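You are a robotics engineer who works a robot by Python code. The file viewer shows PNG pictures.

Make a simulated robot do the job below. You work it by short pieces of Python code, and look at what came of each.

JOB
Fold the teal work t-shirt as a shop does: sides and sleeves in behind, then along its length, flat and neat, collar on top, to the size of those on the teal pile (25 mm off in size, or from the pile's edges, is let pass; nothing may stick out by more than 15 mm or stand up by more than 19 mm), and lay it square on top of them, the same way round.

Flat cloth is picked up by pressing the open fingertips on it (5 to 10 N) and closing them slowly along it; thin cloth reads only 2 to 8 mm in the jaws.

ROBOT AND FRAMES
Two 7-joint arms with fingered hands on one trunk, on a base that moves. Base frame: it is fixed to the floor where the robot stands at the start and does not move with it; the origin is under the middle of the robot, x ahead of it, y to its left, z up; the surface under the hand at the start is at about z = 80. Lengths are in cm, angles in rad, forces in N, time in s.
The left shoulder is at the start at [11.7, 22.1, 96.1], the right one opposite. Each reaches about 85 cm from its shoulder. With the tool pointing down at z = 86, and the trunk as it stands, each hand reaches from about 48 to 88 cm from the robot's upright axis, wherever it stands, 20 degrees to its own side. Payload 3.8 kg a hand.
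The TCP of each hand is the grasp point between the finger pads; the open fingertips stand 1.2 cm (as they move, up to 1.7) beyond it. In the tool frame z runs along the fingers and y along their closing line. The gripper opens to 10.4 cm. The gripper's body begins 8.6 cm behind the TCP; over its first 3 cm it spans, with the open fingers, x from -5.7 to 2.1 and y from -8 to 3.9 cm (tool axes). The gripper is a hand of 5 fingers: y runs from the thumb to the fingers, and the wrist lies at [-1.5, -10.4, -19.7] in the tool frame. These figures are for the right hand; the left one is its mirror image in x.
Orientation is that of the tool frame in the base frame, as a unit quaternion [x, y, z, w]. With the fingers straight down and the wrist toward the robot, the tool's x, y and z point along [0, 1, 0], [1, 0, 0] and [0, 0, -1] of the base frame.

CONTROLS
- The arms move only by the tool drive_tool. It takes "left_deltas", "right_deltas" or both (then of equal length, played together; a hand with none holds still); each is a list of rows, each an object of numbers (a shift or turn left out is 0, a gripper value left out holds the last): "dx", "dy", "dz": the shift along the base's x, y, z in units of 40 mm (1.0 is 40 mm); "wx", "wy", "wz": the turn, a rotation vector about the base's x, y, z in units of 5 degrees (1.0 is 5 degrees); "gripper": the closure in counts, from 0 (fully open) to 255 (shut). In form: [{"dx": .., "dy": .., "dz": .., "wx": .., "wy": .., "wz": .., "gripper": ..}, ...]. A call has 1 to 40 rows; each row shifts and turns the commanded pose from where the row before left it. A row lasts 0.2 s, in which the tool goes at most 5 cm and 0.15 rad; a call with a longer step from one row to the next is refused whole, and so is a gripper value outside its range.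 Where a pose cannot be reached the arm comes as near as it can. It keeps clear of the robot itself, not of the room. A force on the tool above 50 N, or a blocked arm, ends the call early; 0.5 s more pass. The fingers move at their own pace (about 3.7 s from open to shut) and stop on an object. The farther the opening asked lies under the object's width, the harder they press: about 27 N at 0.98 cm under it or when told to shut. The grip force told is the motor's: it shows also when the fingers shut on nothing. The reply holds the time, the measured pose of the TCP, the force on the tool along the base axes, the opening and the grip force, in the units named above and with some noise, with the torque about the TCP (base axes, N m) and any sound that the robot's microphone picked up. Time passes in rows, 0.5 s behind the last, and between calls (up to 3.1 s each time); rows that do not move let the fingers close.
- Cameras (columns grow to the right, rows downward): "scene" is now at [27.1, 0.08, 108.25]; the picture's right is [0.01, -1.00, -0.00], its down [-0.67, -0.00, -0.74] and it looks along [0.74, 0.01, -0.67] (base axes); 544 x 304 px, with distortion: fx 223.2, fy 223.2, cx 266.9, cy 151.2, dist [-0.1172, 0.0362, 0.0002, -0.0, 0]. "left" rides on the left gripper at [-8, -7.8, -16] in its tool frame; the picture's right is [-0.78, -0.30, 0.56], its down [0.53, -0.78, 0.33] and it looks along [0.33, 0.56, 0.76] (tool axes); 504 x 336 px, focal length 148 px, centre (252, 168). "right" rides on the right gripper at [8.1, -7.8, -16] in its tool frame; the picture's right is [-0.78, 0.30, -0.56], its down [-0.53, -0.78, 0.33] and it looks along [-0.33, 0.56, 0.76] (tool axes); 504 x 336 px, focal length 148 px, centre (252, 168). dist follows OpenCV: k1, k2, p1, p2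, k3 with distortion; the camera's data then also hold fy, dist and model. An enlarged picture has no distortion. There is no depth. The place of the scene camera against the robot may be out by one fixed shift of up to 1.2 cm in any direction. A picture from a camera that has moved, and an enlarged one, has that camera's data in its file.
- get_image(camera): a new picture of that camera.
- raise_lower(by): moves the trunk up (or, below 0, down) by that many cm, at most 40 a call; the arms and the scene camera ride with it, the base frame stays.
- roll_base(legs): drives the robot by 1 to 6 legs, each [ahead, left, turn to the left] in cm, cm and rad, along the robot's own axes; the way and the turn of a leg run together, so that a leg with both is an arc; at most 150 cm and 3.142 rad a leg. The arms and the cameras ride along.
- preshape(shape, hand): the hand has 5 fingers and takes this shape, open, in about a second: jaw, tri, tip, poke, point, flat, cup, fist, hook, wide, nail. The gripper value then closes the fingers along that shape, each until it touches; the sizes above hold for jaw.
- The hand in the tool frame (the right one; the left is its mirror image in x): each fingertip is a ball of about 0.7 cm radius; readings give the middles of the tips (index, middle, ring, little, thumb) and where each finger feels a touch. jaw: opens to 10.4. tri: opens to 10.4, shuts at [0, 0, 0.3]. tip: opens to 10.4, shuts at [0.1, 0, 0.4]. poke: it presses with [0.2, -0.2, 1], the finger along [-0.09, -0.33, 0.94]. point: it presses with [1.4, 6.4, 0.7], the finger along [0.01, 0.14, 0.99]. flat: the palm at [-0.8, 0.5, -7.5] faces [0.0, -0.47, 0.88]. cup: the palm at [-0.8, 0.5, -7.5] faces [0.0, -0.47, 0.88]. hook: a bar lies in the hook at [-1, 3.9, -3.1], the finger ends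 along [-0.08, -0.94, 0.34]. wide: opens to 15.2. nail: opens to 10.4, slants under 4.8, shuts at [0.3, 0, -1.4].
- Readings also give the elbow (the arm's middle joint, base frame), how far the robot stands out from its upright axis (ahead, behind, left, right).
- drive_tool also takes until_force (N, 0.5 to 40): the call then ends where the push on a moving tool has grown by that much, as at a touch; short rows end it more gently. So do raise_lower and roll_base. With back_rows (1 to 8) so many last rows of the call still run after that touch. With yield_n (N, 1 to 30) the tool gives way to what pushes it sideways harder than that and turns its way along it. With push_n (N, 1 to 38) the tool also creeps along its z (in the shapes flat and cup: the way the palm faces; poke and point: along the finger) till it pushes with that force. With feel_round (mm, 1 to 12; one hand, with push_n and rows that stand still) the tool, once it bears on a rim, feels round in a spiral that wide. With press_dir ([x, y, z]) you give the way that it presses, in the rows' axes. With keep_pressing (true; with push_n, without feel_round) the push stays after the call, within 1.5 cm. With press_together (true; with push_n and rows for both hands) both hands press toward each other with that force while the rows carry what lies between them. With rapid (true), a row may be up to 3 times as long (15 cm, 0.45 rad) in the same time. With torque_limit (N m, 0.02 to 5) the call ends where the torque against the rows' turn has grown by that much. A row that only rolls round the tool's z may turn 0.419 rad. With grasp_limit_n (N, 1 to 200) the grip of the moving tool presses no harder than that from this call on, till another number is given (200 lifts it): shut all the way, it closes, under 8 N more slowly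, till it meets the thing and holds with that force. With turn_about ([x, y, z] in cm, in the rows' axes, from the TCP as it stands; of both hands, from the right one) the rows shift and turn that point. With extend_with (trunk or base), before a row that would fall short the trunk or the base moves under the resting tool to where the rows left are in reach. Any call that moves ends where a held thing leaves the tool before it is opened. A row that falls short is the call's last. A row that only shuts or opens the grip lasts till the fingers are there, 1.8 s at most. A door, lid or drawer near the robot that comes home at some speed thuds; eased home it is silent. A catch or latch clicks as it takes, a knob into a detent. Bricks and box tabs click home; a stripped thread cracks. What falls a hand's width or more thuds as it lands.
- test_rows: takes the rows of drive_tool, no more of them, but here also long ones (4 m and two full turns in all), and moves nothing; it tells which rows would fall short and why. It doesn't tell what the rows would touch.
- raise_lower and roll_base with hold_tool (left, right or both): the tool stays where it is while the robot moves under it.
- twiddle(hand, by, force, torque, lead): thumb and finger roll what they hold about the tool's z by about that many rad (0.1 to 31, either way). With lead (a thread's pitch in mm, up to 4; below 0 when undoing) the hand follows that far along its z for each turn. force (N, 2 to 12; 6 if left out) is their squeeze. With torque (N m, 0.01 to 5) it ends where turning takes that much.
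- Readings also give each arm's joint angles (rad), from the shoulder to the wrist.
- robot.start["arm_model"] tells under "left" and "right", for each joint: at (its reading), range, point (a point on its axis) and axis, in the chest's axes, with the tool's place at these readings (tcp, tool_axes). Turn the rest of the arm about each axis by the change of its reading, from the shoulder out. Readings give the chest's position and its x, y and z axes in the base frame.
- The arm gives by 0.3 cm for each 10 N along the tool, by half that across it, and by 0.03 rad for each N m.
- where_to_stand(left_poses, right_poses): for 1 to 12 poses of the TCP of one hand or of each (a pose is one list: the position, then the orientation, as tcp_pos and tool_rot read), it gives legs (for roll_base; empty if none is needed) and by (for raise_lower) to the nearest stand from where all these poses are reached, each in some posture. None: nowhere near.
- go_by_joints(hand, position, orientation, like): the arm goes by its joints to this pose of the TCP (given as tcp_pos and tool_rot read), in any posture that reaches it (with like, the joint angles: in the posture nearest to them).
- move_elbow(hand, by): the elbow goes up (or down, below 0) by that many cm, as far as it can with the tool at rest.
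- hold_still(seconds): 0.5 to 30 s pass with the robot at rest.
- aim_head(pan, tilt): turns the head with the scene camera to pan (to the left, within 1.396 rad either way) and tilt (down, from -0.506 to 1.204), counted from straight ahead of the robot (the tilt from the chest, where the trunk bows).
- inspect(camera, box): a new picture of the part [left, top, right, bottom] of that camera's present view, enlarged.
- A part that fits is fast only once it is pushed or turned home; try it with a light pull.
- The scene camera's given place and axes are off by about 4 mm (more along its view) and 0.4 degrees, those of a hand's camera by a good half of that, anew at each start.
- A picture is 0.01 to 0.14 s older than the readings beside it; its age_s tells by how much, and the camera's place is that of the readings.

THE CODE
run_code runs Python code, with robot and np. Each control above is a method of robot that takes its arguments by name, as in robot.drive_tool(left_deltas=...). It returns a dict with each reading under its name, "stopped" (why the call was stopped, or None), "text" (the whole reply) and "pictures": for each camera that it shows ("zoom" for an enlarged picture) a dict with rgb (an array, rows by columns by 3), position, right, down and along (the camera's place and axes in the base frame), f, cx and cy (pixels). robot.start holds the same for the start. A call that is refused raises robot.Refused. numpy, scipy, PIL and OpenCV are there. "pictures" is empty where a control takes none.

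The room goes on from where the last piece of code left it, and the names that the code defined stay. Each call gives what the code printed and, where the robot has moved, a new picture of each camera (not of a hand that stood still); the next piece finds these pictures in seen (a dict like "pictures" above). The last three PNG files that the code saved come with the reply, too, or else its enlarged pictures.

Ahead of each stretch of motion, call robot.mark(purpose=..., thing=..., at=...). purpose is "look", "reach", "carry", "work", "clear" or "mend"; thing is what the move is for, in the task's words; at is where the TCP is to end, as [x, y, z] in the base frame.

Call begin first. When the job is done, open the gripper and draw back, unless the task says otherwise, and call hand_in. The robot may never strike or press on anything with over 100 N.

Request:
begin()

```text
The code runs in /workdir/runs/start0.
clock: 0.0
left_tcp_pos: [44.32, 23.23, 102.12]
left_tool_rot: [0.706, 0.708, 0.0, -0.003]
left_wrist_force: [0.0, 0.0, 0.0]
left_wrist_torque: [0.0, 0.0, 0.0]
left_opening: 10.37
left_finger_force: 0.0
left_shape: jaw
left_fingertips: [[-0.55, 5.82, 0.36], [1.06, 5.89, 0.33], [2.8, 5.99, -0.01], [4.34, 5.7, -1.91], [0.0, -5.89, 0.17]]
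left_joint angles: [2.634, 1.25, -1.368, 2.178, 1.709, -1.759, 0.942]
left_elbow: [20.7, 48.91, 104.0]
right_tcp_pos: [41.66, -23.74, 107.2]
right_tool_rot: [0.706, 0.708, 0.004, -0.001]
right_wrist_force: [0.0, 0.0, 0.0]
right_wrist_torque: [0.0, 0.0, 0.0]
right_opening: 10.37
right_finger_force: 0.0
right_shape: jaw
right_fingertips: [[0.7, 5.77, 0.21], [-1.11, 5.87, 0.4], [-2.8, 5.94, 0.04], [-4.29, 5.76, -1.84], [0.0, -5.95, 0.27]]
right_joint angles: [2.78, 1.211, -1.36, 2.084, 1.813, -1.854, 0.92]
right_elbow: [20.18, -48.4, 106.01]
trunk travel left (down, up): [-6.9, 38.8]
robot x, y, heading: [-0.31, 0.19, -0.0]
stands out: [52.0, 32.0, 56.0, 55.0]
chest position: [8.06, -0.01, 97.59]
chest axes: [[0.9248, 0.0, -0.3806], [0.0, 1.0, 0.0], [0.3806, 0.0, 0.9248]]
head pan, tilt: [0.007, 0.351]
at 0 s; pictures: scene, right, left
```

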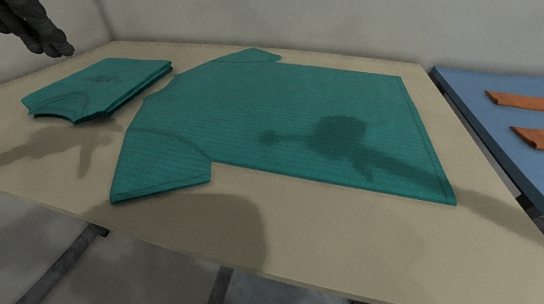

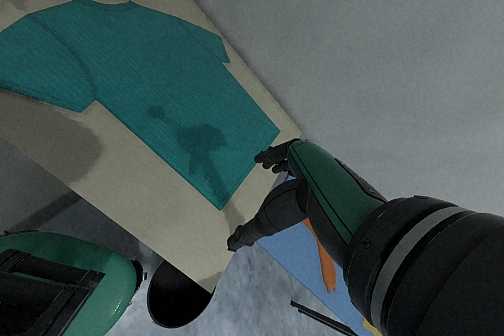

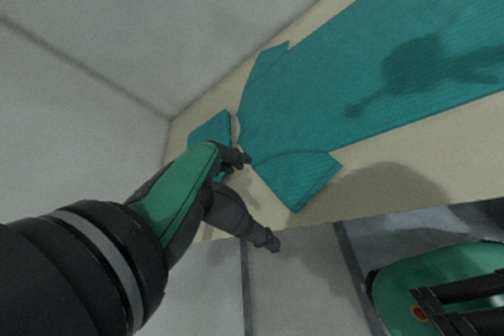

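```python
import os, json
print(robot.start.keys())
for k,v in robot.start.items():
    if k not in('pictures','text'): print(k, v)
for c,p in robot.start['pictures'].items():
    print(c, {k:(v if k!='rgb' else v.shape) for k,v in p.items()})
print([m for m in dir(robot) if not m.startswith('_')])
print(os.listdir('.'))
z=robot.inspect(camera='scene',box=[0,30,200,150])
z2=robot.inspect(camera='scene',box=[90,30,310,220])
z3=robot.inspect(camera='scene',box=[280,30,544,230])
print({k:(v if k!='rgb' else v.shape) for k,v in z['pictures']['zoom'].items()})
```

```text
dict_keys(['stopped', 'text', 'clock', 'left_tcp_pos', 'left_tool_rot', 'left_wrist_force', 'left_wrist_torque', 'left_opening', 'left_finger_force', 'left_shape', 'left_fingertips', 'left_joint angles', 'left_elbow', 'right_tcp_pos', 'right_tool_rot', 'right_wrist_force', 'right_wrist_torque', 'right_opening', 'right_finger_force', 'right_shape', 'right_fingertips', 'right_joint angles', 'right_elbow', 'trunk travel left (down, up)', 'robot x, y, heading', 'stands out', 'chest position', 'chest axes', 'head pan, tilt', 'pictures', 'arm_model'])
stopped None
clock 0.0
left_tcp_pos [44.32, 23.23, 102.12]
left_tool_rot [0.706, 0.708, 0.0, -0.003]
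left_wrist_force [0.0, 0.0, 0.0]
left_wrist_torque [0.0, 0.0, 0.0]
left_opening 10.37
left_finger_force 0.0
left_shape jaw
left_fingertips [[-0.55, 5.82, 0.36], [1.06, 5.89, 0.33], [2.8, 5.99, -0.01], [4.34, 5.7, -1.91], [0.0, -5.89, 0.17]]
left_joint angles [2.634, 1.25, -1.368, 2.178, 1.709, -1.759, 0.942]
left_elbow [20.7, 48.91, 104.0]
right_tcp_pos [41.66, -23.74, 107.2]
right_tool_rot [0.706, 0.708, 0.004, -0.001]
right_wrist_force [0.0, 0.0, 0.0]
right_wrist_torque [0.0, 0.0, 0.0]
right_opening 10.37
right_finger_force 0.0
right_shape jaw
right_fingertips [[0.7, 5.77, 0.21], [-1.11, 5.87, 0.4], [-2.8, 5.94, 0.04], [-4.29, 5.76, -1.84], [0.0, -5.95, 0.27]]
right_joint angles [2.78, 1.211, -1.36, 2.084, 1.813, -1.854, 0.92]
right_elbow [20.18, -48.4, 106.01]
trunk travel left (down, up) [-6.9, 38.8]
robot x, y, heading [-0.31, 0.19, -0.0]
stands out [52.0, 32.0, 56.0, 55.0]
chest position [8.06, -0.01, 97.59]
chest axes [[0.9248, 0.0, -0.3806], [0.0, 1.0, 0.0], [0.3806, 0.0, 0.9248]]
head pan, tilt [0.007, 0.351]
arm_model {'left': {'at': [2.6337, 1.24913, -1.36747, 2.17765, 1.7092, -1.75999, 0.94195], 'range': [[-1.15192, 2.96706], [-0.40143, 2.56563], [-2.56563, 2.56563], [0.03491, 2.51327], [-2.86234, 2.86234], [-2.00713, 2.00713], [-3.00197, 3.00197]], 'point': [[3.96, 15.21, 0.02], [3.96, 22.11, 0.02], [5.31, 30.42, 2.44], [9.26, 48.9, 10.78], [11.55, 42.33, 19.18], [14.64, 24.59, 32.34], [19.36, 24.63, 29.52]], 'axis': [[0.0, -1.0, 0.0], [-0.874, 0.0, 0.486], [-0.1536, -0.9487, -0.2763], [0.949, -0.0638, -0.3086], [-0.1384, 0.7954, -0.5901], [-0.4114, -0.5882, -0.6963], [-0.8588, -0.0059, 0.5123]], 'slides': [False, False, False, False, False, False, False], 'tcp': [31.76, 23.22, 18.01], 'tool_axes': [[-0.005, 1.0, 0.0031], [0.926, 0.0035, 0.3776], [0.3775, 0.0047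, -0.926]]}, 'right': {'at': [2.77961, 1.21056, -1.35961, 2.08445, 1.81427, -1.85337, 0.91961], 'range': [[-1.15192, 2.96706], [-0.40143, 2.56563], [-2.56563, 2.56563], [0.03491, 2.51327], [-2.86234, 2.86234], [-2.00713, 2.00713], [-3.00197, 3.00197]], 'point': [[3.96, -15.21, 0.02], [3.96, -22.11, 0.02], [5.05, -30.31, 2.9], [7.98, -48.42, 12.39], [9.01, -42.35, 21.39], [10.13, -25.41, 35.85], [14.88, -25.37, 33.07]], 'axis': [[0.0, -1.0, 0.0], [0.9353, 0.0, -0.3538], [0.1247, -0.9358, 0.3296], [-0.9839, -0.0739, 0.1625], [0.05, 0.7599, 0.6481], [0.4035, -0.609, 0.6829], [0.8634, 0.0064, -0.5044]], 'slides': [False, False, False, False, False, False, False], 'tcp': [27.37, -23.75, 21.69], 'tool_axes': [[-0.0037, 1.0, 0.0062], [0.9225, 0.001, 0.386], [0.386, 0.0072, -0.9225]]}}
scene {'position': array([2.7100e+01, 8.0000e-02, 1.0825e+02]), 'right': array([ 0.0068, -1.    , -0.0028]), 'down': array([-0.6747, -0.0025, -0.7381]), 'along': array([ 0.7381,  0.0069, -0.6747]), 'f': 223.2, 'cx': 266.9, 'cy': 151.2, 'fy': 223.2, 'dist': array([-0.1172,  0.0362,  0.0002, -0.    ,  0.    ]), 'model': 'radial', 'age_s': 0.032, 'rgb': (304, 544, 3)}
right {'position': array([ 33.77, -15.81, 123.13]), 'right': array([ 0.2942, -0.78  ,  0.5523]), 'down': array([-0.7741, -0.5334, -0.341 ]), 'along': array([ 0.5606, -0.3272, -0.7607]), 'f': 148.4, 'cx': 252.0, 'cy': 168.0, 'age_s': 0.045, 'rgb': (336, 504, 3)}
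left {'position': array([ 36.53,  14.97, 118.09]), 'right': array([-0.2949, -0.7744, -0.5598]), 'down': array([-0.7803,  0.5333, -0.3267]), 'along': array([ 0.5515,  0.3404, -0.7615]), 'f': 148.4, 'cx': 252.0, 'cy': 168.0, 'age_s': 0.051, 'rgb': (336, 504, 3)}
['Refused', 'start']
['now.json', '.link', '.new', '.mark', '.shown', 'printed.txt', 'pics']
{'position': array([2.7100e+01, 8.0000e-02, 1.0825e+02]), 'right': array([ 0.0068, -1.    , -0.0028]), 'down': array([-0.6747, -0.0025, -0.7381]), 'along': array([ 0.7381,  0.0069, -0.6747]), 'f': 520.5, 'cx': 694.4, 'cy': 309.8, 'age_s': 0.032, 'rgb': (307, 544, 3)}
at 0 s; pictures: 002_zoom.png, 003_zoom.png, 004_zoom.png
```

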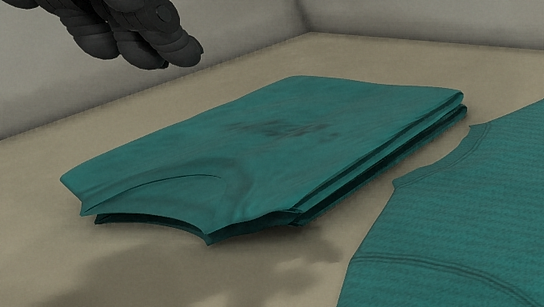

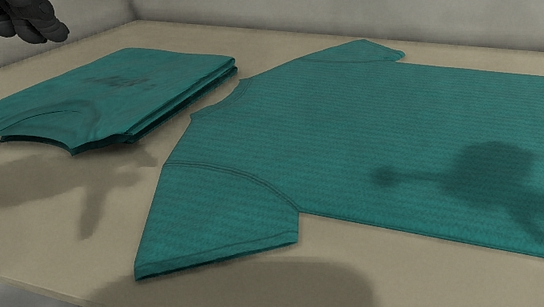

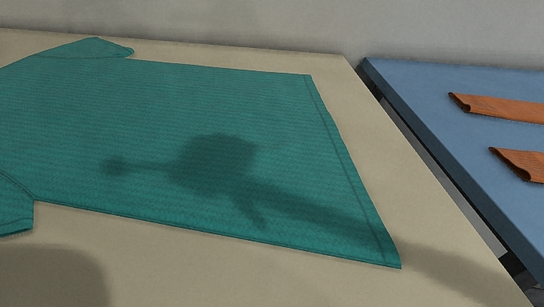

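```python
import cv2
from PIL import Image, ImageDraw
from scipy.spatial.transform import Rotation as R
def proj(p,P):
    P=np.asarray(P,float); d=P-np.array(p['position'])
    x=d@np.array(p['right']); y=d@np.array(p['down']); z=d@np.array(p['along'])
    z=np.where(z<1e-3,np.nan,z)
    x=x/z; y=y/z
    if 'dist' in p and p['dist'] is not None:
        k1,k2,p1,p2,k3=p['dist']; r2=x*x+y*y
        f=1+k1*r2+k2*r2**2+k3*r2**3
        x,y=x*f+2*p1*x*y+p2*(r2+2*x*x), y*f+p1*(r2+2*y*y)+2*p2*x*y
    return np.stack([p['f']*x+p['cx'],p.get('fy',p['f'])*y+p['cy']],-1)
def ray(p,uv):
    x=(uv[0]-p['cx'])/p['f']; y=(uv[1]-p['cy'])/p.get('fy',p['f'])
    if 'dist' in p and p['dist'] is not None:
        k1,k2,p1,p2,k3=p['dist']; x0,y0=x,y
        for i in range(50):
            r2=x*x+y*y; f=1+k1*r2+k2*r2**2+k3*r2**3
            x=(x0-2*p1*x*y-p2*(r2+2*x*x))/f; y=(y0-p1*(r2+2*y*y)-2*p2*x*y)/f
    d=x*np.array(p['right'])+y*np.array(p['down'])+np.array(p['along'])
    return np.array(p['position']),d/np.linalg.norm(d)
def hit(p,uv,z=80.):
    o,d=ray(p,uv); return o+d*(z-o[2])/d[2]
def tri(obs):
    A=np.zeros((3,3)); b=np.zeros(3)
    for p,uv in obs:
        o,d=ray(p,uv); M=np.eye(3)-np.outer(d,d); A+=M; b+=M@o
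    X=np.linalg.solve(A,b)
    return X,[np.round(proj(p,X)-uv,1) for p,uv in obs]
def top(ps,z=80.,xr=(30,125),yr=(-45,80),s=8,name=None,grid=True,gain=1.5):
    if isinstance(ps,dict): ps=[ps]
    H=int((xr[1]-xr[0])*s); W=int((yr[1]-yr[0])*s)
    vv,uu=np.mgrid[0:H,0:W]
    P=np.stack([xr[1]-vv/s,yr[1]-uu/s,np.full(vv.shape,z)],-1)
    out=np.zeros((H,W,3),np.uint8)
    for p in ps:
        uv=np.nan_to_num(proj(p,P),nan=-10).astype(np.float32)
        h,w=p['rgb'].shape[:2]
        ok=(uv[...,0]>=0)&(uv[...,0]<=w-1)&(uv[...,1]>=0)&(uv[...,1]<=h-1)
        im=cv2.remap(np.ascontiguousarray(p['rgb']),uv[...,0],uv[...,1],cv2.INTER_CUBIC)
        out[ok]=im[ok]
    out=np.clip(out.astype(float)*gain,0,255).astype(np.uint8)
    I=Image.fromarray(out)
    if grid:
        d=ImageDraw.Draw(I,'RGBA')
        for x in range(int(np.ceil(xr[0]/10)*10),int(xr[1])+1,10):
            d.line([(0,(xr[1]-x)*s),(W,(xr[1]-x)*s)],fill=(255,255,255,70)); d.text((2,(xr[1]-x)*s),str(x),fill=(255,255,0))
        for y in range(int(np.ceil(yr[0]/10)*10),int(yr[1])+1,10):
            d.line([((yr[1]-y)*s,0),((yr[1]-y)*s,H)],fill=(255,255,255,70)); d.text(((yr[1]-y)*s+2,2),str(y),fill=(255,255,0))
    if name: I.save(name)
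    return I
S0=robot.start['pictures']
zs=[q['pictures']['zoom'] for q in (z,z2,z3)]
top([S0['scene']]+zs,name='t1.png'); top(S0['right'],name='t2.png'); top(S0['left'],name='t3.png')
```

```text
at 0 s; pictures: t1.png, t2.png, t3.png
```

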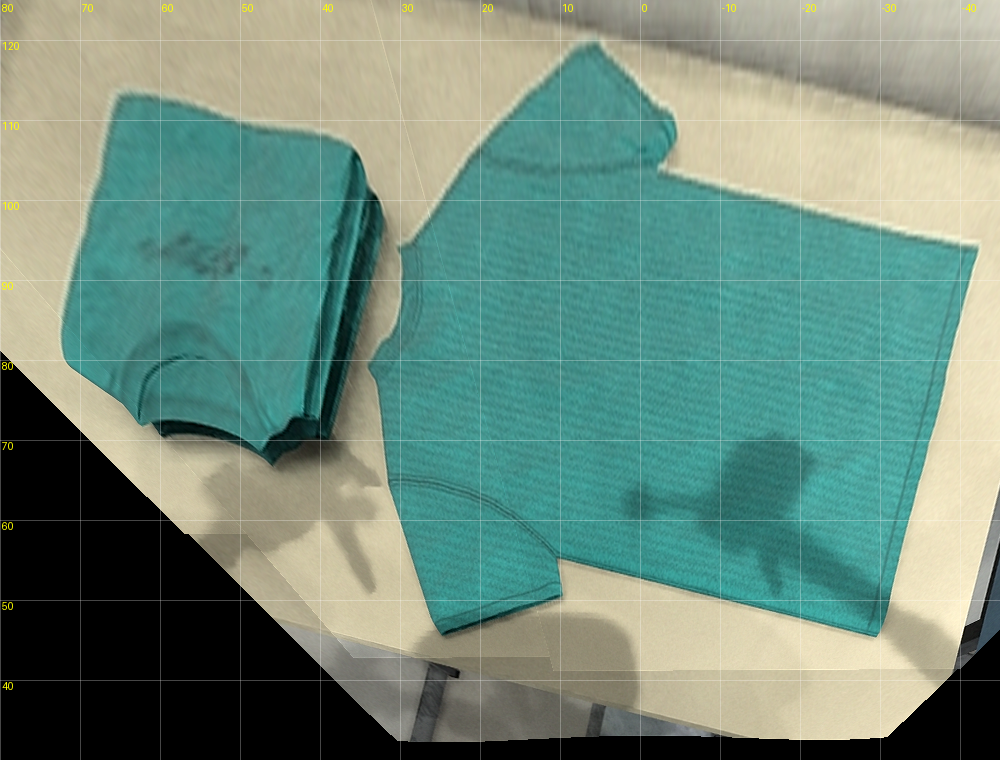

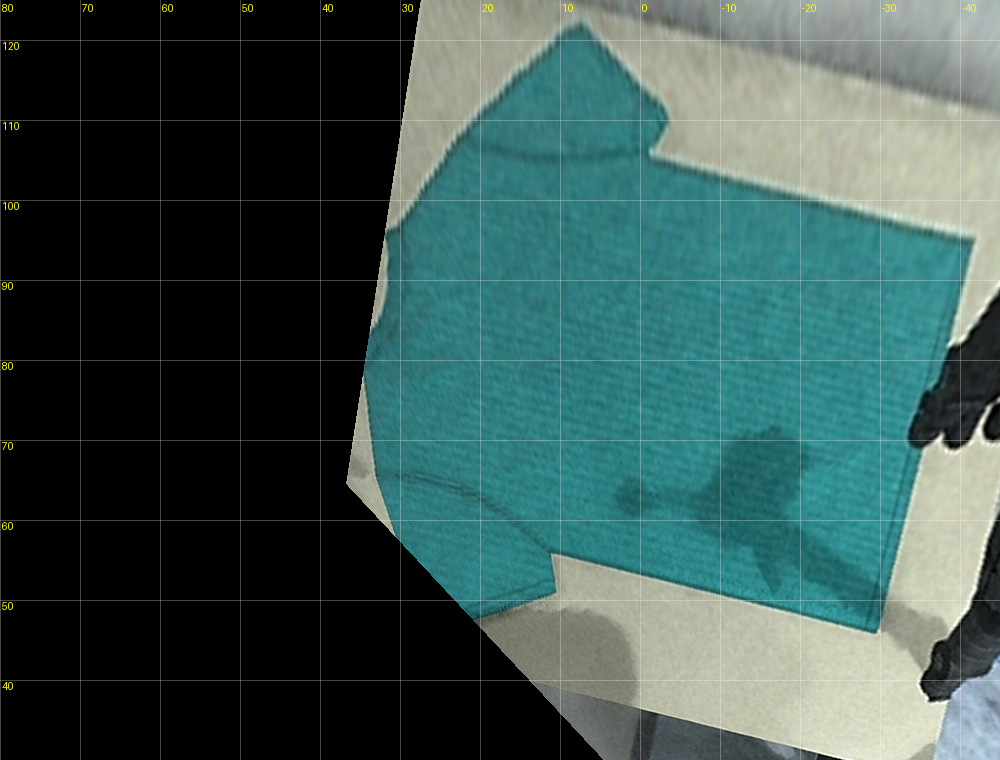

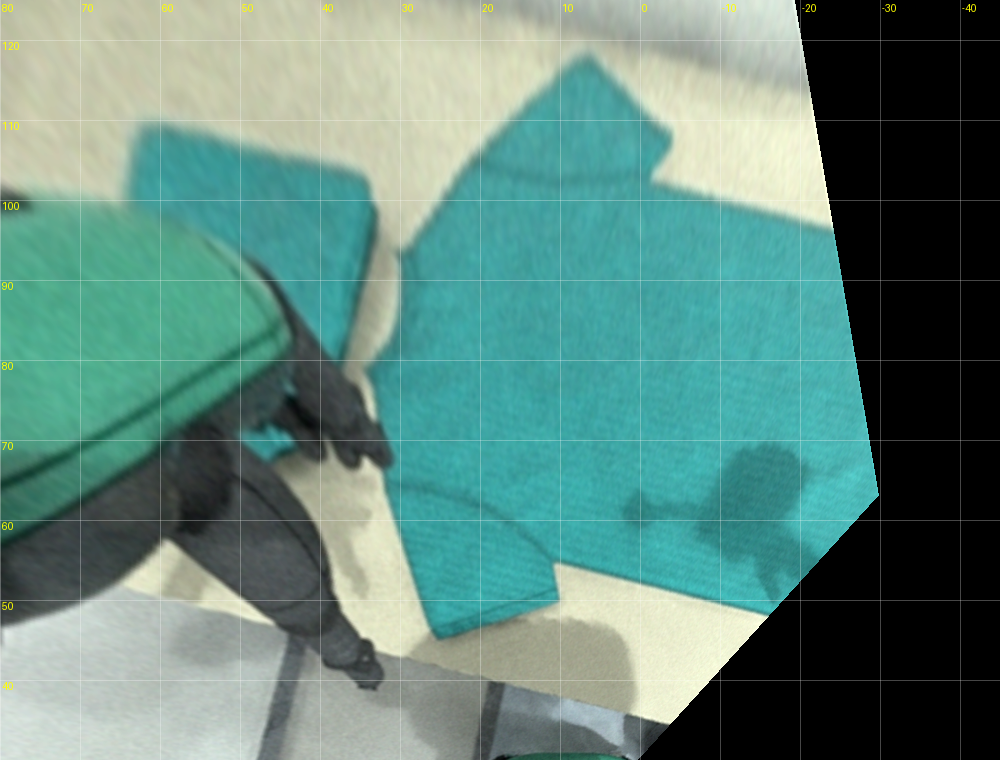

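```python
def Z(cam,box): return robot.inspect(camera=cam,box=list(box))['pictures']['zoom']
pa=Z('scene',[10,75,120,135]); pb=Z('scene',[85,50,185,115]); pc=Z('left',[175,95,275,195])
print(pa['rgb'].shape,pb['rgb'].shape,pc['rgb'].shape)
def sv(p,name,s=2,g=1.6):
    im=np.clip(p['rgb'].astype(float)*g,0,255).astype(np.uint8)
    Image.fromarray(cv2.resize(im,None,fx=s,fy=s,interpolation=cv2.INTER_CUBIC)).save(name)
sv(pa,'a.png');sv(pb,'b.png');sv(pc,'c.png')
```

```text
(307, 544, 3) (307, 544, 3) (336, 504, 3)
at 0 s; pictures: a.png, b.png, c.png
```

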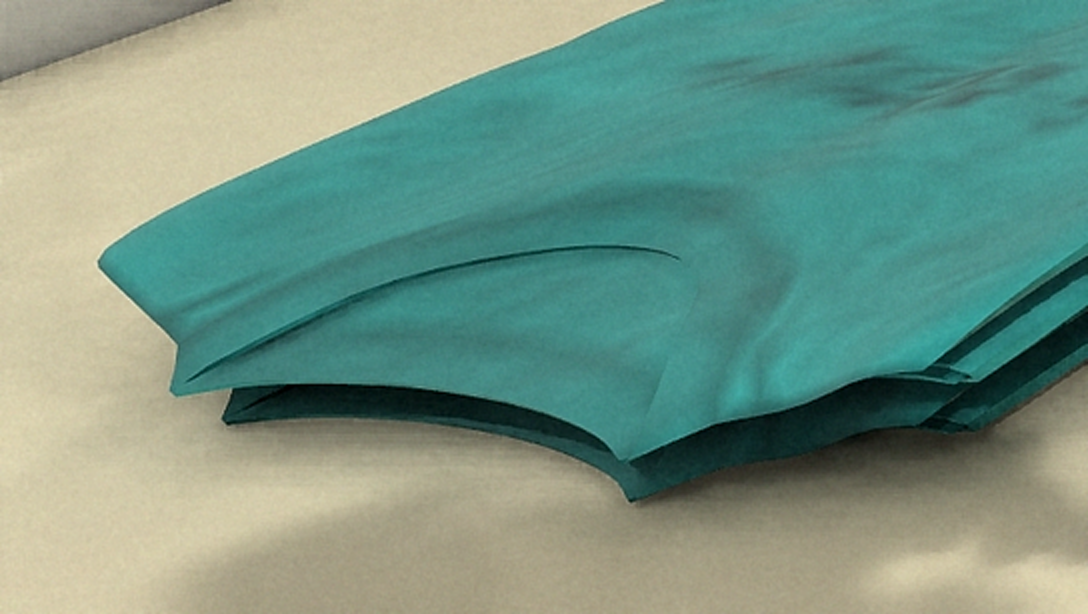

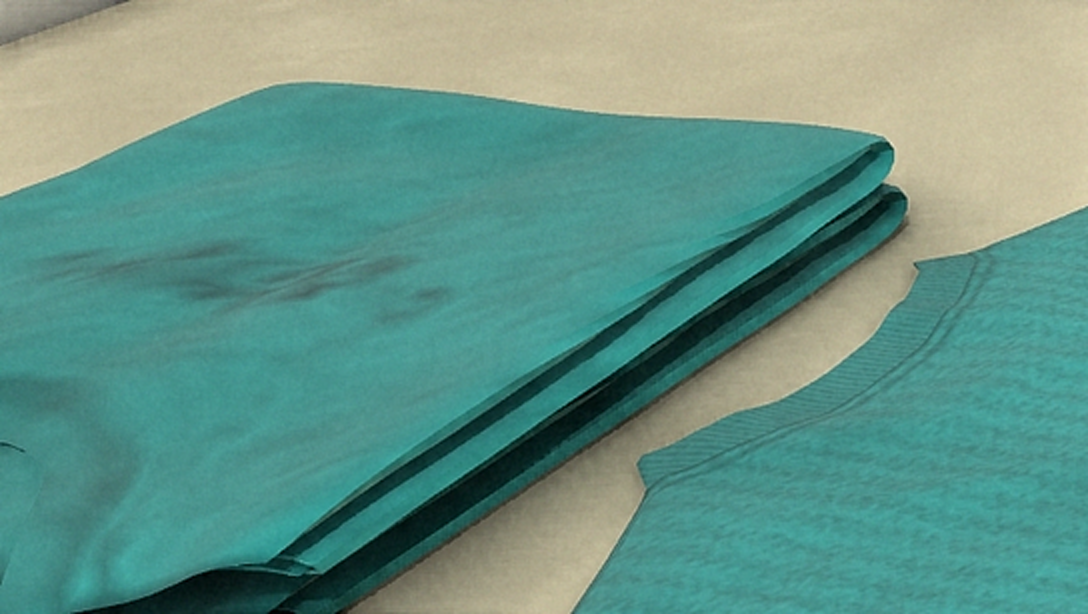

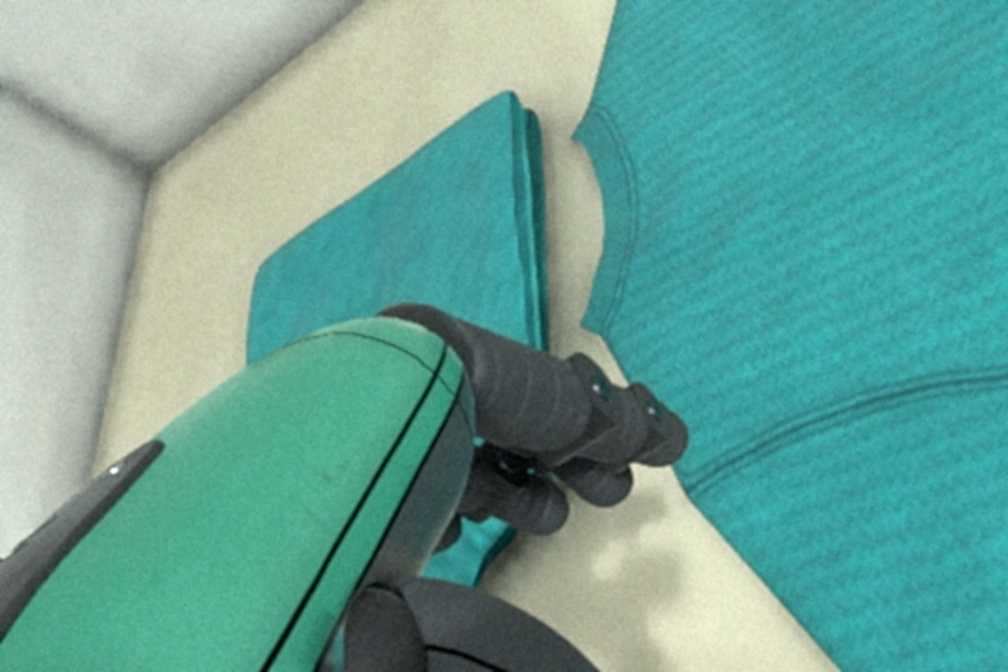

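```python
pts0={'hemN':(45.6,-29.7),'hemF':(94.5,-42),'pitN':(55.3,10.5),'pitF':(103.5,-2),'slvN':(45.7,24.6),'slvF':(119.5,6),'colN':(79,33.8),'colF':(94.2,30.3)}
ZZ={}
for cam in ('scene','right','left'):
    for k,xy in pts0.items():
        uv=proj(S0[cam],[*xy,80]); h,w=S0[cam]['rgb'].shape[:2]
        if not(10<uv[0]<w-10 and 5<uv[1]<h-5): continue
        b=[max(0,uv[0]-45),max(0,uv[1]-27),min(w,uv[0]+45),min(h,uv[1]+27)]
        ZZ[cam,k]=Z(cam,[int(t) for t in b])
sheet=Image.new('RGB',(8*200,3*200))
for i,cam in enumerate(('scene','right','left')):
    for j,(k,xy) in enumerate(pts0.items()):
        if (cam,k) in ZZ:
            I=top(ZZ[cam,k],xr=(xy[0]-5,xy[0]+5),yr=(xy[1]-5,xy[1]+5),s=20,grid=False)
            d=ImageDraw.Draw(I); d.line([(95,100),(105,100)],fill='red'); d.line([(100,95),(100,105)],fill='red'); d.text((2,2),cam+k,fill='blue')
            sheet.paste(I,(j*200,i*200))
sheet.save('a.png')
```

```text
at 0 s; pictures: a.png
```

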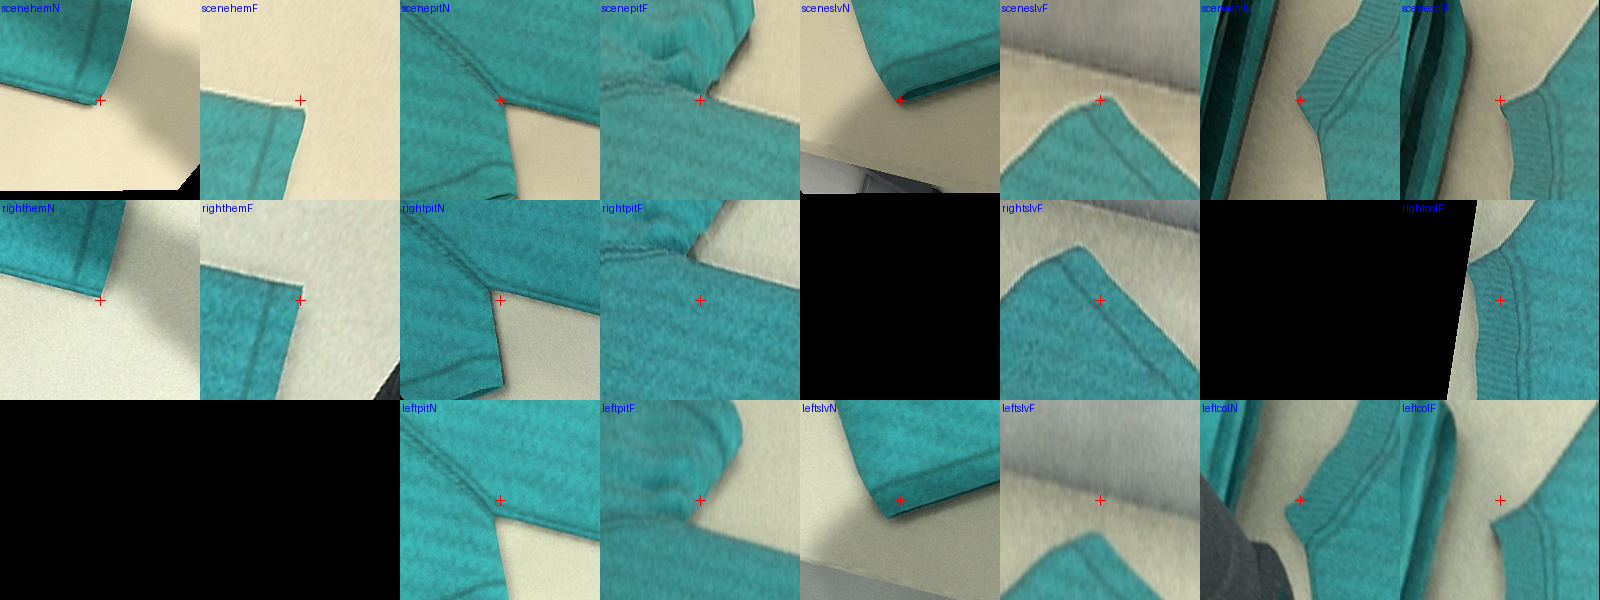

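```python
TH=np.radians(-13.8); U=np.array([np.cos(TH),np.sin(TH),0]); V=np.array([-np.sin(TH),np.cos(TH),0]); EZ=np.array([0,0,1.])
def T(P): P=np.asarray(P,float); return np.round(np.array([P@U,P@V,P[2]]),2)
def B(u,v,z): return u*U+v*V+z*EZ
def topT(ps,z=80.,ur=(30,120),vr=(-30,95),s=8,name=None,grid=True,gain=1.5,step=10):
    if isinstance(ps,dict): ps=[ps]
    H=int((ur[1]-ur[0])*s); W=int((vr[1]-vr[0])*s)
    rr,cc=np.mgrid[0:H,0:W]
    P=(ur[1]-rr/s)[...,None]*U+(vr[1]-cc/s)[...,None]*V+z*EZ
    out=np.zeros((H,W,3),np.uint8)
    for p in ps:
        uv=np.nan_to_num(proj(p,P),nan=-10).astype(np.float32)
        h,w=p['rgb'].shape[:2]
        ok=(uv[...,0]>=0)&(uv[...,0]<=w-1)&(uv[...,1]>=0)&(uv[...,1]<=h-1)
        im=cv2.remap(np.ascontiguousarray(p['rgb']),uv[...,0],uv[...,1],cv2.INTER_CUBIC)
        out[ok]=im[ok]
    out=np.clip(out.astype(float)*gain,0,255).astype(np.uint8)
    I=Image.fromarray(out)
    if grid:
        d=ImageDraw.Draw(I,'RGBA')
        for x in range(int(np.ceil(ur[0]/step)*step),int(ur[1])+1,step):
            d.line([(0,(ur[1]-x)*s),(W,(ur[1]-x)*s)],fill=(255,255,255,60)); d.text((2,(ur[1]-x)*s),str(x),fill=(255,0,0))
        for y in range(int(np.ceil(vr[0]/step)*step),int(vr[1])+1,step):
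            d.line([((vr[1]-y)*s,0),((vr[1]-y)*s,H)],fill=(255,255,255,60)); d.text(((vr[1]-y)*s+2,2),str(y),fill=(255,0,0))
    if name: I.save(name)
    return I
for a,b in [((880,138),(512,92)),((903,195),(533,112)),((272,87),(260,268)),((915,263),(573,137)),((638,460),(583,325))]:
    X,e=tri([(pb,np.array(a)/2),(pc,np.array(b)/2)]); print(T(X),e)
for zz in (82,83,84):
    print(zz,[T(hit(pa,np.array(q)/2,zz)) for q in [(98,262),(172,392),(625,460),(935,365),(972,380)]],[T(hit(pb,np.array(q)/2,zz)) for q in [(272,87),(880,138)]])
for zz in (80.5,81,82):
    print(zz,[T(hit(pa,np.array(q)/2,zz)) for q in [(225,422),(632,500),(950,432)]],[T(hit(pb,np.array(q)/2,zz)) for q in [(905,205)]])
topT([S0['scene']]+zs,name='a.png')
topT([zs[0],pa,pb],z=83,ur=(40,100),vr=(45,95),s=14,name='b.png',step=5)
```

```text
[86.76 54.28 83.  ] [array([-3.7,  3.6]), array([ 0.2, -3.1])]
[87.27 54.53 80.62] [array([-4.6,  4.3]), array([ 0.3, -3.7])]
[86.4  80.93 82.99] [array([-1.9,  1.4]), array([ 0.1, -1.2])]
[83.58 51.89 79.84] [array([-3.6,  3.5]), array([ 0.2, -3. ])]
[68.34 52.05 79.87] [array([-5.5,  4.2]), array([ 0.5, -3.5])]
82 [array([57.64, 82.46, 82.  ]), array([52.91, 72.79, 82.  ]), array([53.26, 58.41, 82.  ]), array([58.82, 54.48, 82.  ]), array([58.43, 52.94, 82.  ])] [array([89.06, 83.95, 82.  ]), array([89.9 , 56.33, 82.  ])]
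83 [array([56.45, 79.57, 83.  ]), array([51.89, 70.27, 83.  ]), array([52.24, 56.43, 83.  ]), array([57.58, 52.65, 83.  ]), array([57.21, 51.17, 83.  ])] [array([86.67, 81.  , 83.  ]), array([87.47, 54.43, 83.  ])]
84 [array([55.26, 76.68, 84.  ]), array([50.88, 67.75, 84.  ]), array([51.21, 54.46, 84.  ]), array([56.34, 50.82, 84.  ]), array([55.98, 49.4 , 84.  ])] [array([84.28, 78.05, 84.  ]), array([85.05, 52.53, 84.  ])]
80.5 [array([53.64, 73.55, 80.5 ]), array([53.41, 59.54, 80.5 ]), array([57.96, 54.12, 80.5 ])] [array([87.52, 54.25, 80.5 ])]
81 [array([53.15, 72.34, 81.  ]), array([52.92, 58.59, 81.  ]), array([57.39, 53.26, 81.  ])] [array([86.42, 53.39, 81.  ])]
82 [array([52.16, 69.92, 82.  ]), array([51.94, 56.68, 82.  ]), array([56.25, 51.55, 82.  ])] [array([84.21, 51.67, 82.  ])]
at 0 s; pictures: a.png, b.png
```

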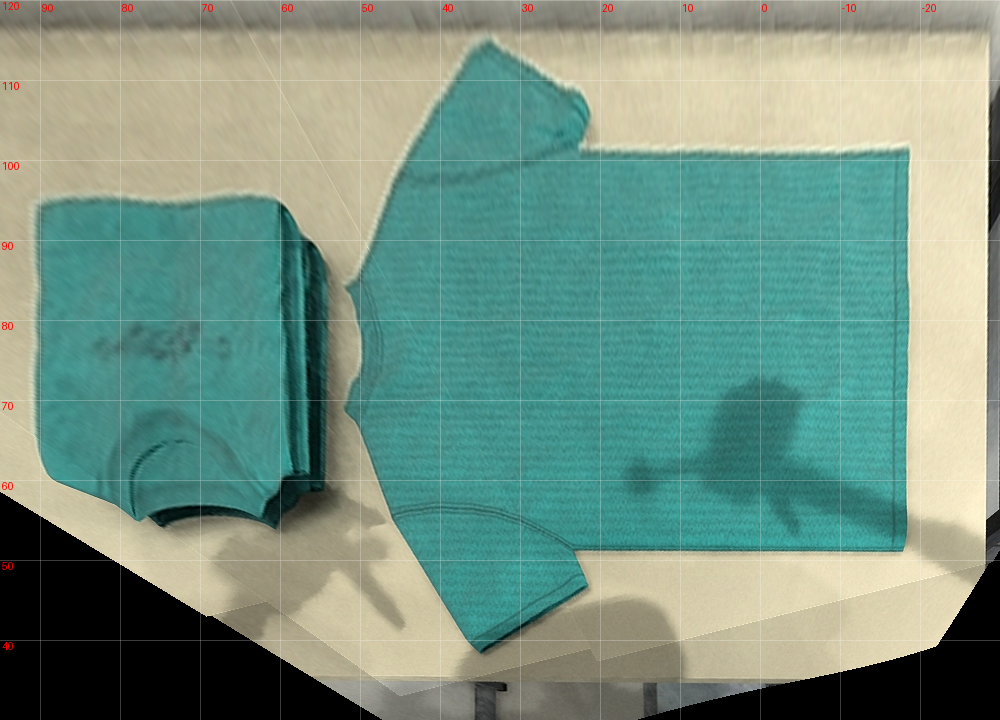

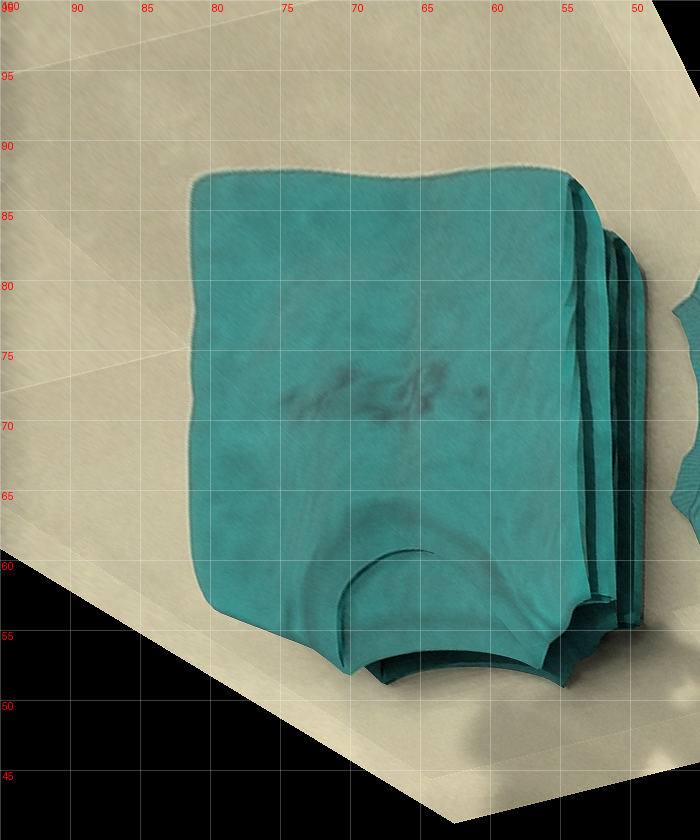

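```python
qa=Z('right',[0,170,250,336]); qb=Z('left',[254,170,504,336]); qc=Z('scene',[0,170,300,304])
sv(qa,'a.png',g=2.2);sv(qb,'b.png');sv(qc,'c.png',g=2.2)
def ori(yaw=0,pitch=0,roll=0):
    # tool: fingers down, y along +U; yaw about z (deg), pitch>0: fingers lean toward tool y (away), roll about tool y
    R0=np.stack([V,U,-EZ],1)
    return R.from_rotvec(np.radians(yaw)*EZ)*R.from_rotvec(-np.radians(pitch)*V)*R.from_rotvec(np.radians(roll)*U)*R.from_matrix(R0)
def pose(u,v,z,o): return list(np.round(B(u,v,z),2))+list(np.round(o.as_quat(),4))
for pt in (0,15,30,45):
    r=robot.where_to_stand(left_poses=[pose(111,33,81.2,ori(0,pt))],right_poses=[pose(100,-16,81.2,ori(0,pt))])
    print(pt,r['text'])
```

```text
0 legs: None
by: None
15 legs: None
by: None
30 legs: None
by: None
45 legs: None
by: None
at 0 s; pictures: scene, a.png, b.png, c.png
```

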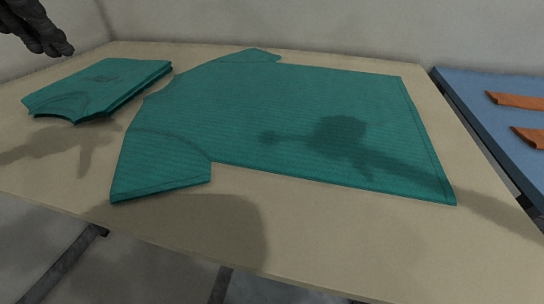

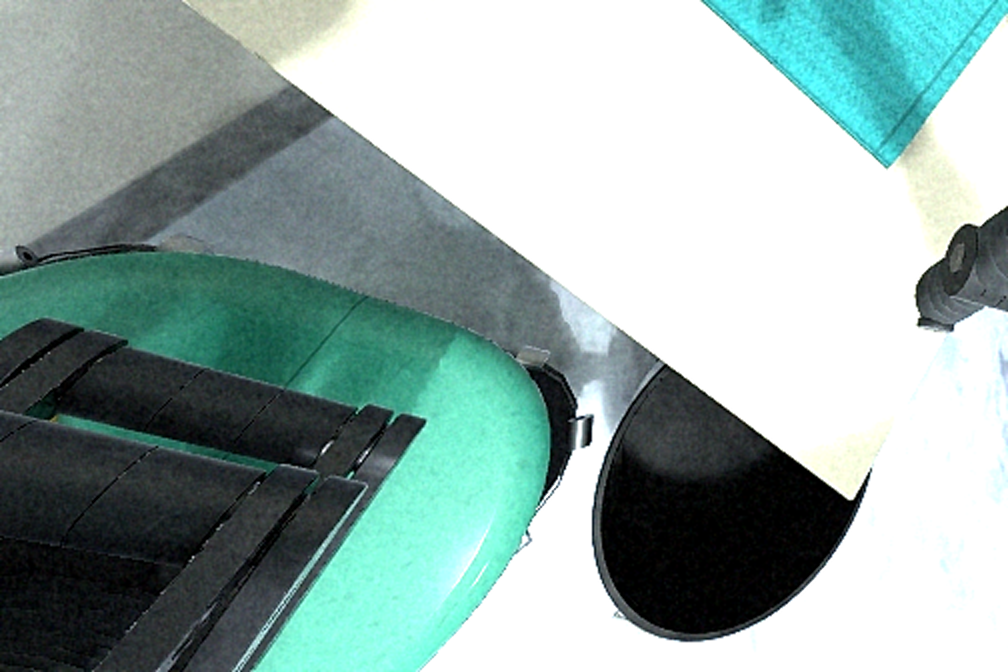

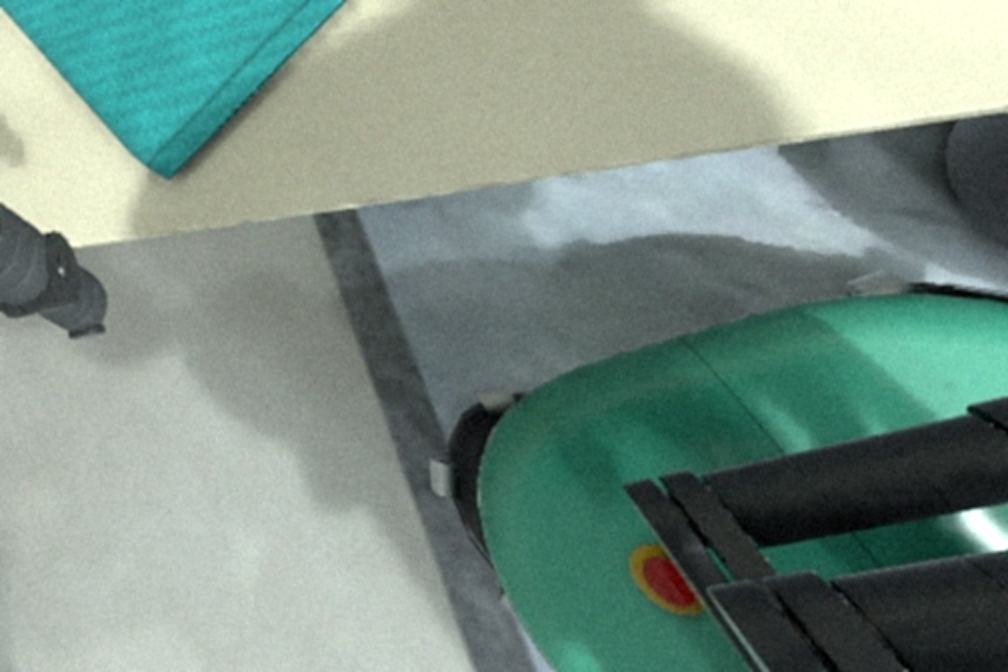

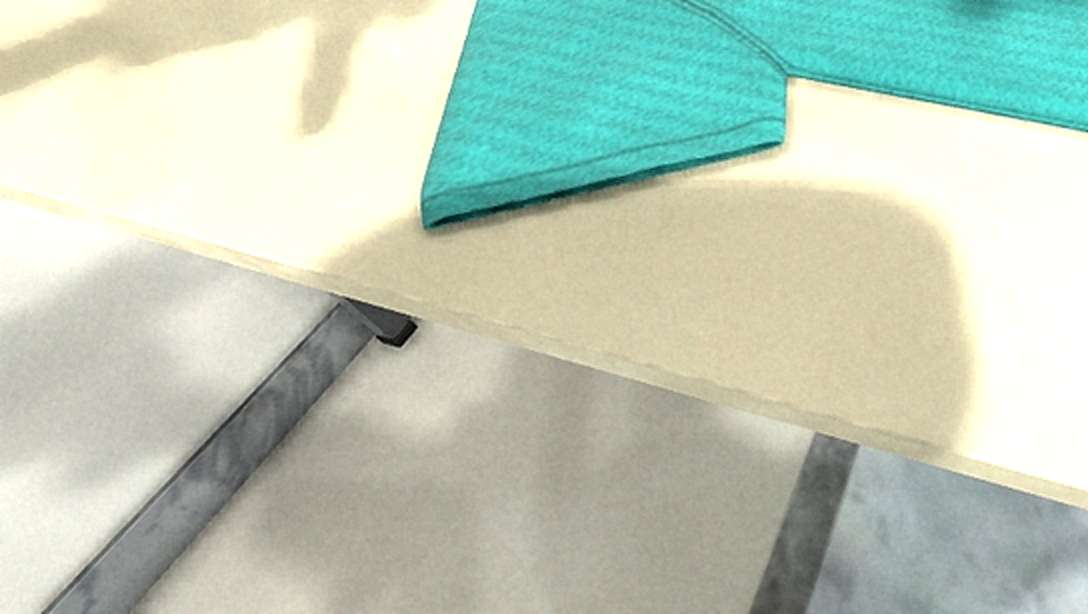

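```python
for pt in (0,30):
  for u in (90,95,100,104,108,112):
    r=robot.where_to_stand(left_poses=[pose(u,33,81.2,ori(0,pt))])
    print('L',pt,u,r['legs'],r['by'])
for pt in (0,30):
  for u in (90,95,100,104):
    r=robot.where_to_stand(left_poses=[pose(u,33,81.2,ori(0,pt))],right_poses=[pose(u,-16,81.2,ori(0,pt))])
    print('LR',pt,u,r['legs'],r['by'])
# own body
print('knee?',tri([(qa,np.array([40,320])/2),(qb,np.array([968,408])/2)]))
for zz in (0,15,25,30,35): print(zz,'bin',[np.round(hit(qa,np.array(q)/2,zz)) for q in [(595,510),(690,638),(860,500),(660,365)]],'base',[np.round(hit(qa,np.array(q)/2,zz)) for q in [(170,252),(520,360),(590,430)]],[np.round(hit(qb,np.array(q)/2,zz)) for q in [(900,293),(500,400),(435,478)]])
for zz in (30,40,50,60,70): print(zz,[np.round(hit(qa,np.array(q)/2,zz)) for q in [(422,417),(365,485)]],[np.round(hit(qb,np.array(q)/2,zz)) for q in [(627,487),(710,588)]])
```

```text
L 0 90 [[22.5, 15.0, 0.0], [0.0, 0.0, -0.262]] 0.0
L 0 95 [[15.0, 7.5, 0.0], [0.0, 0.0, -1.047]] 0.0
L 0 100 [[22.5, 7.5, 0.0], [0.0, 0.0, -1.047]] 10.0
L 0 104 [[22.5, 7.5, 0.0], [0.0, 0.0, -1.047]] 10.0
L 0 108 [[22.5, 7.5, 0.0], [0.0, 0.0, -1.047]] 10.0
L 0 112 None None
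L 30 90 [[15.0, 7.5, 0.0], [0.0, 0.0, -0.262]] 0.0
L 30 95 [[22.5, 15.0, 0.0], [0.0, 0.0, -0.262]] 0.0
L 30 100 [[22.5, 15.0, 0.0], [0.0, 0.0, -0.262]] 0.0
L 30 104 [[22.5, 7.5, 0.0], [0.0, 0.0, -1.047]] 10.0
L 30 108 [[22.5, 7.5, 0.0], [0.0, 0.0, -1.047]] 10.0
L 30 112 [[22.5, 7.5, 0.0], [0.0, 0.0, -1.047]] 10.0
LR 0 90 [[30.0, 15.0, 0.0], [0.0, 0.0, -0.262]] 10.0
LR 0 95 [[30.0, 15.0, 0.0], [0.0, 0.0, -0.262]] 10.0
LR 0 100 None None
LR 0 104 None None
LR 30 90 [[15.0, 7.5, 0.0], [0.0, 0.0, -0.262]] 0.0
LR 30 95 [[22.5, 15.0, 0.0], [0.0, 0.0, -0.262]] 0.0
LR 30 100 [[22.5, 15.0, 0.0], [0.0, 0.0, -0.262]] 0.0
LR 30 104 [[22.5, 15.0, 0.0], [0.0, 0.0, -0.262]] 0.0
knee? (array([24.99158304,  1.86000516, 73.09373789]), [array([ 6.8, -4.9]), array([6.6, 6.6])])
0 bin [array([  7., -36.,   0.]), array([ -3., -57.,   0.]), array([ 16., -75.,   0.]), array([ 25., -34.,   0.])] base [array([20., 24.,  0.]), array([ 20., -16.,   0.]), array([ 15., -30.,   0.])] [array([ 18., -23.,   0.]), array([18., 19.,  0.]), array([12., 31.,  0.])]
15 bin [array([ 10., -34.,  15.]), array([  1., -52.,  15.]), array([ 18., -68.,  15.]), array([ 26., -32.,  15.])] base [array([22., 19., 15.]), array([ 22., -16.,  15.]), array([ 17., -28.,  15.])] [array([ 20., -18.,  15.]), array([20., 18., 15.]), array([15., 29., 15.])]
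25 bin [array([ 12., -32.,  25.]), array([  4., -48.,  25.]), array([ 20., -63.,  25.]), array([ 27., -30.,  25.])] base [array([23., 16., 25.]), array([ 23., -16.,  25.]), array([ 19., -27.,  25.])] [array([ 22., -15.,  25.]), array([22., 18., 25.]), array([17., 28., 25.])]
30 bin [array([ 14., -31.,  30.]), array([  6., -47.,  30.]), array([ 21., -61.,  30.]), array([ 27., -30.,  30.])] base [array([23., 14., 30.]), array([ 24., -16.,  30.]), array([ 20., -26.,  30.])] [array([ 22., -13.,  30.]), array([23., 18., 30.]), array([18., 27., 30.])]
35 bin [array([ 15., -30.,  35.]), array([  7., -45.,  35.]), array([ 21., -58.,  35.]), array([ 27., -29.,  35.])] base [array([24., 13., 35.]), array([ 24., -16.,  35.]), array([ 20., -26.,  35.])] [array([ 23., -12.,  35.]), array([24., 17., 35.]), array([19., 26., 35.])]
30 [array([ 17., -12.,  30.]), array([ 11., -11.,  30.])] [array([15., 13., 30.]), array([ 8., 12., 30.])]
40 [array([ 19., -12.,  40.]), array([ 14., -12.,  40.])] [array([17., 13., 40.]), array([11., 12., 40.])]
50 [array([ 21., -12.,  50.]), array([ 16., -12.,  50.])] [array([20., 13., 50.]), array([14., 13., 50.])]
60 [array([ 22., -13.,  60.]), array([ 19., -13.,  60.])] [array([22., 13., 60.]), array([17., 13., 60.])]
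70 [array([ 24., -13.,  70.]), array([ 21., -13.,  70.])] [array([25., 14., 70.]), array([21., 13., 70.])]
at 0 s; pictures: scene
```

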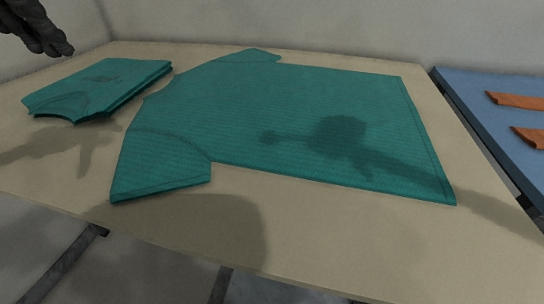

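```python
import time
from scipy.optimize import least_squares
AM=robot.start['arm_model']
def fk(h,q):
    m=AM[h]; Rm=np.eye(3); t=np.zeros(3); pts=[]
    for i in range(7):
        a=np.array(m['axis'][i]); a=a/np.linalg.norm(a); p=np.array(m['point'][i]); pts.append(Rm@p+t)
        Ri=R.from_rotvec(a*(q[i]-m['at'][i])).as_matrix()
        t=Rm@(p-Ri@p)+t; Rm=Rm@Ri
    return Rm@np.array(m['tcp'])+t, Rm@np.array(m['tool_axes']).T, pts
CH0=(np.array(robot.start['chest position'])-np.array([-0.31,0.19,0]),np.array(robot.start['chest axes']).T)
def ik(h,P,Rt,q0=None,ch=CH0,marg=0.08):
    m=AM[h]; lo=np.array(m['range'])[:,0]+marg; hi=np.array(m['range'])[:,1]-marg
    q0=np.clip(np.array(m['at'] if q0 is None else q0),lo+1e-3,hi-1e-3)
    Pc=ch[1].T@(P-ch[0]); Rc=ch[1].T@Rt
    def f(q):
        p,r,_=fk(h,q); return np.r_[p-Pc,30*R.from_matrix(r@Rc.T).as_rotvec(),0.3*(q-q0)]
    s=least_squares(f,q0,bounds=(lo,hi),max_nfev=40)
    return s.x,np.linalg.norm(s.fun[:6])
Rd=np.array([[0,1,0],[1,0,0],[0,0,-1.]])
print(fk('left',AM['left']['at'])[0]@CH0[1].T+CH0[0])
for zz in (82,100):
  for y in (5,15,25,35,45):
    print(zz,y,[x for x in range(24,90,3) if ik('left',np.array([x,y,zz]),Rd)[1]<0.15])
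print('wall corner',T(hit(S0['scene'],(112,41),80)),'left edge',T(hit(S0['scene'],(0,83),80)), 'foot',T(hit(qc,(200,172),0)))
```

```text
[ 44.596254  23.02     102.157792]
82 5 [45, 48, 51, 54, 57, 60, 63, 66, 69, 72, 75, 78, 81]
82 15 [51, 54, 57, 60, 63, 66, 69, 72, 75, 78, 81, 84]
82 25 [51, 54, 57, 60, 63, 66, 69, 72, 75, 78, 81, 84]
82 35 [45, 48, 51, 54, 57, 60, 63, 66, 69, 72, 75, 78, 81]
82 45 [33, 36, 39, 42, 45, 48, 51, 54, 57, 60, 63, 66, 69, 72, 75, 78]
100 5 [24, 27, 30, 33, 36, 39, 42, 45, 48, 51, 54, 57, 60, 63, 66, 69, 72, 75, 78]
100 15 [36, 39, 42, 45, 48, 51, 54, 57, 60, 63, 66, 69, 72, 75, 78]
100 25 [36, 39, 42, 45, 48, 51, 54, 57, 60, 63, 66, 69, 72, 75, 78]
100 35 [24, 27, 30, 33, 36, 39, 42, 45, 48, 51, 54, 57, 60, 63, 66, 69, 72, 75, 78]
100 45 [24, 27, 30, 33, 36, 39, 42, 45, 48, 51, 54, 57, 60, 63, 66, 69, 72]
wall corner [115.39 107.32  80.  ] left edge [ 67.31 108.02  80.  ] foot [ 54.74 102.99   0.  ]
at 0 s; pictures: none, as the robot has not moved
```

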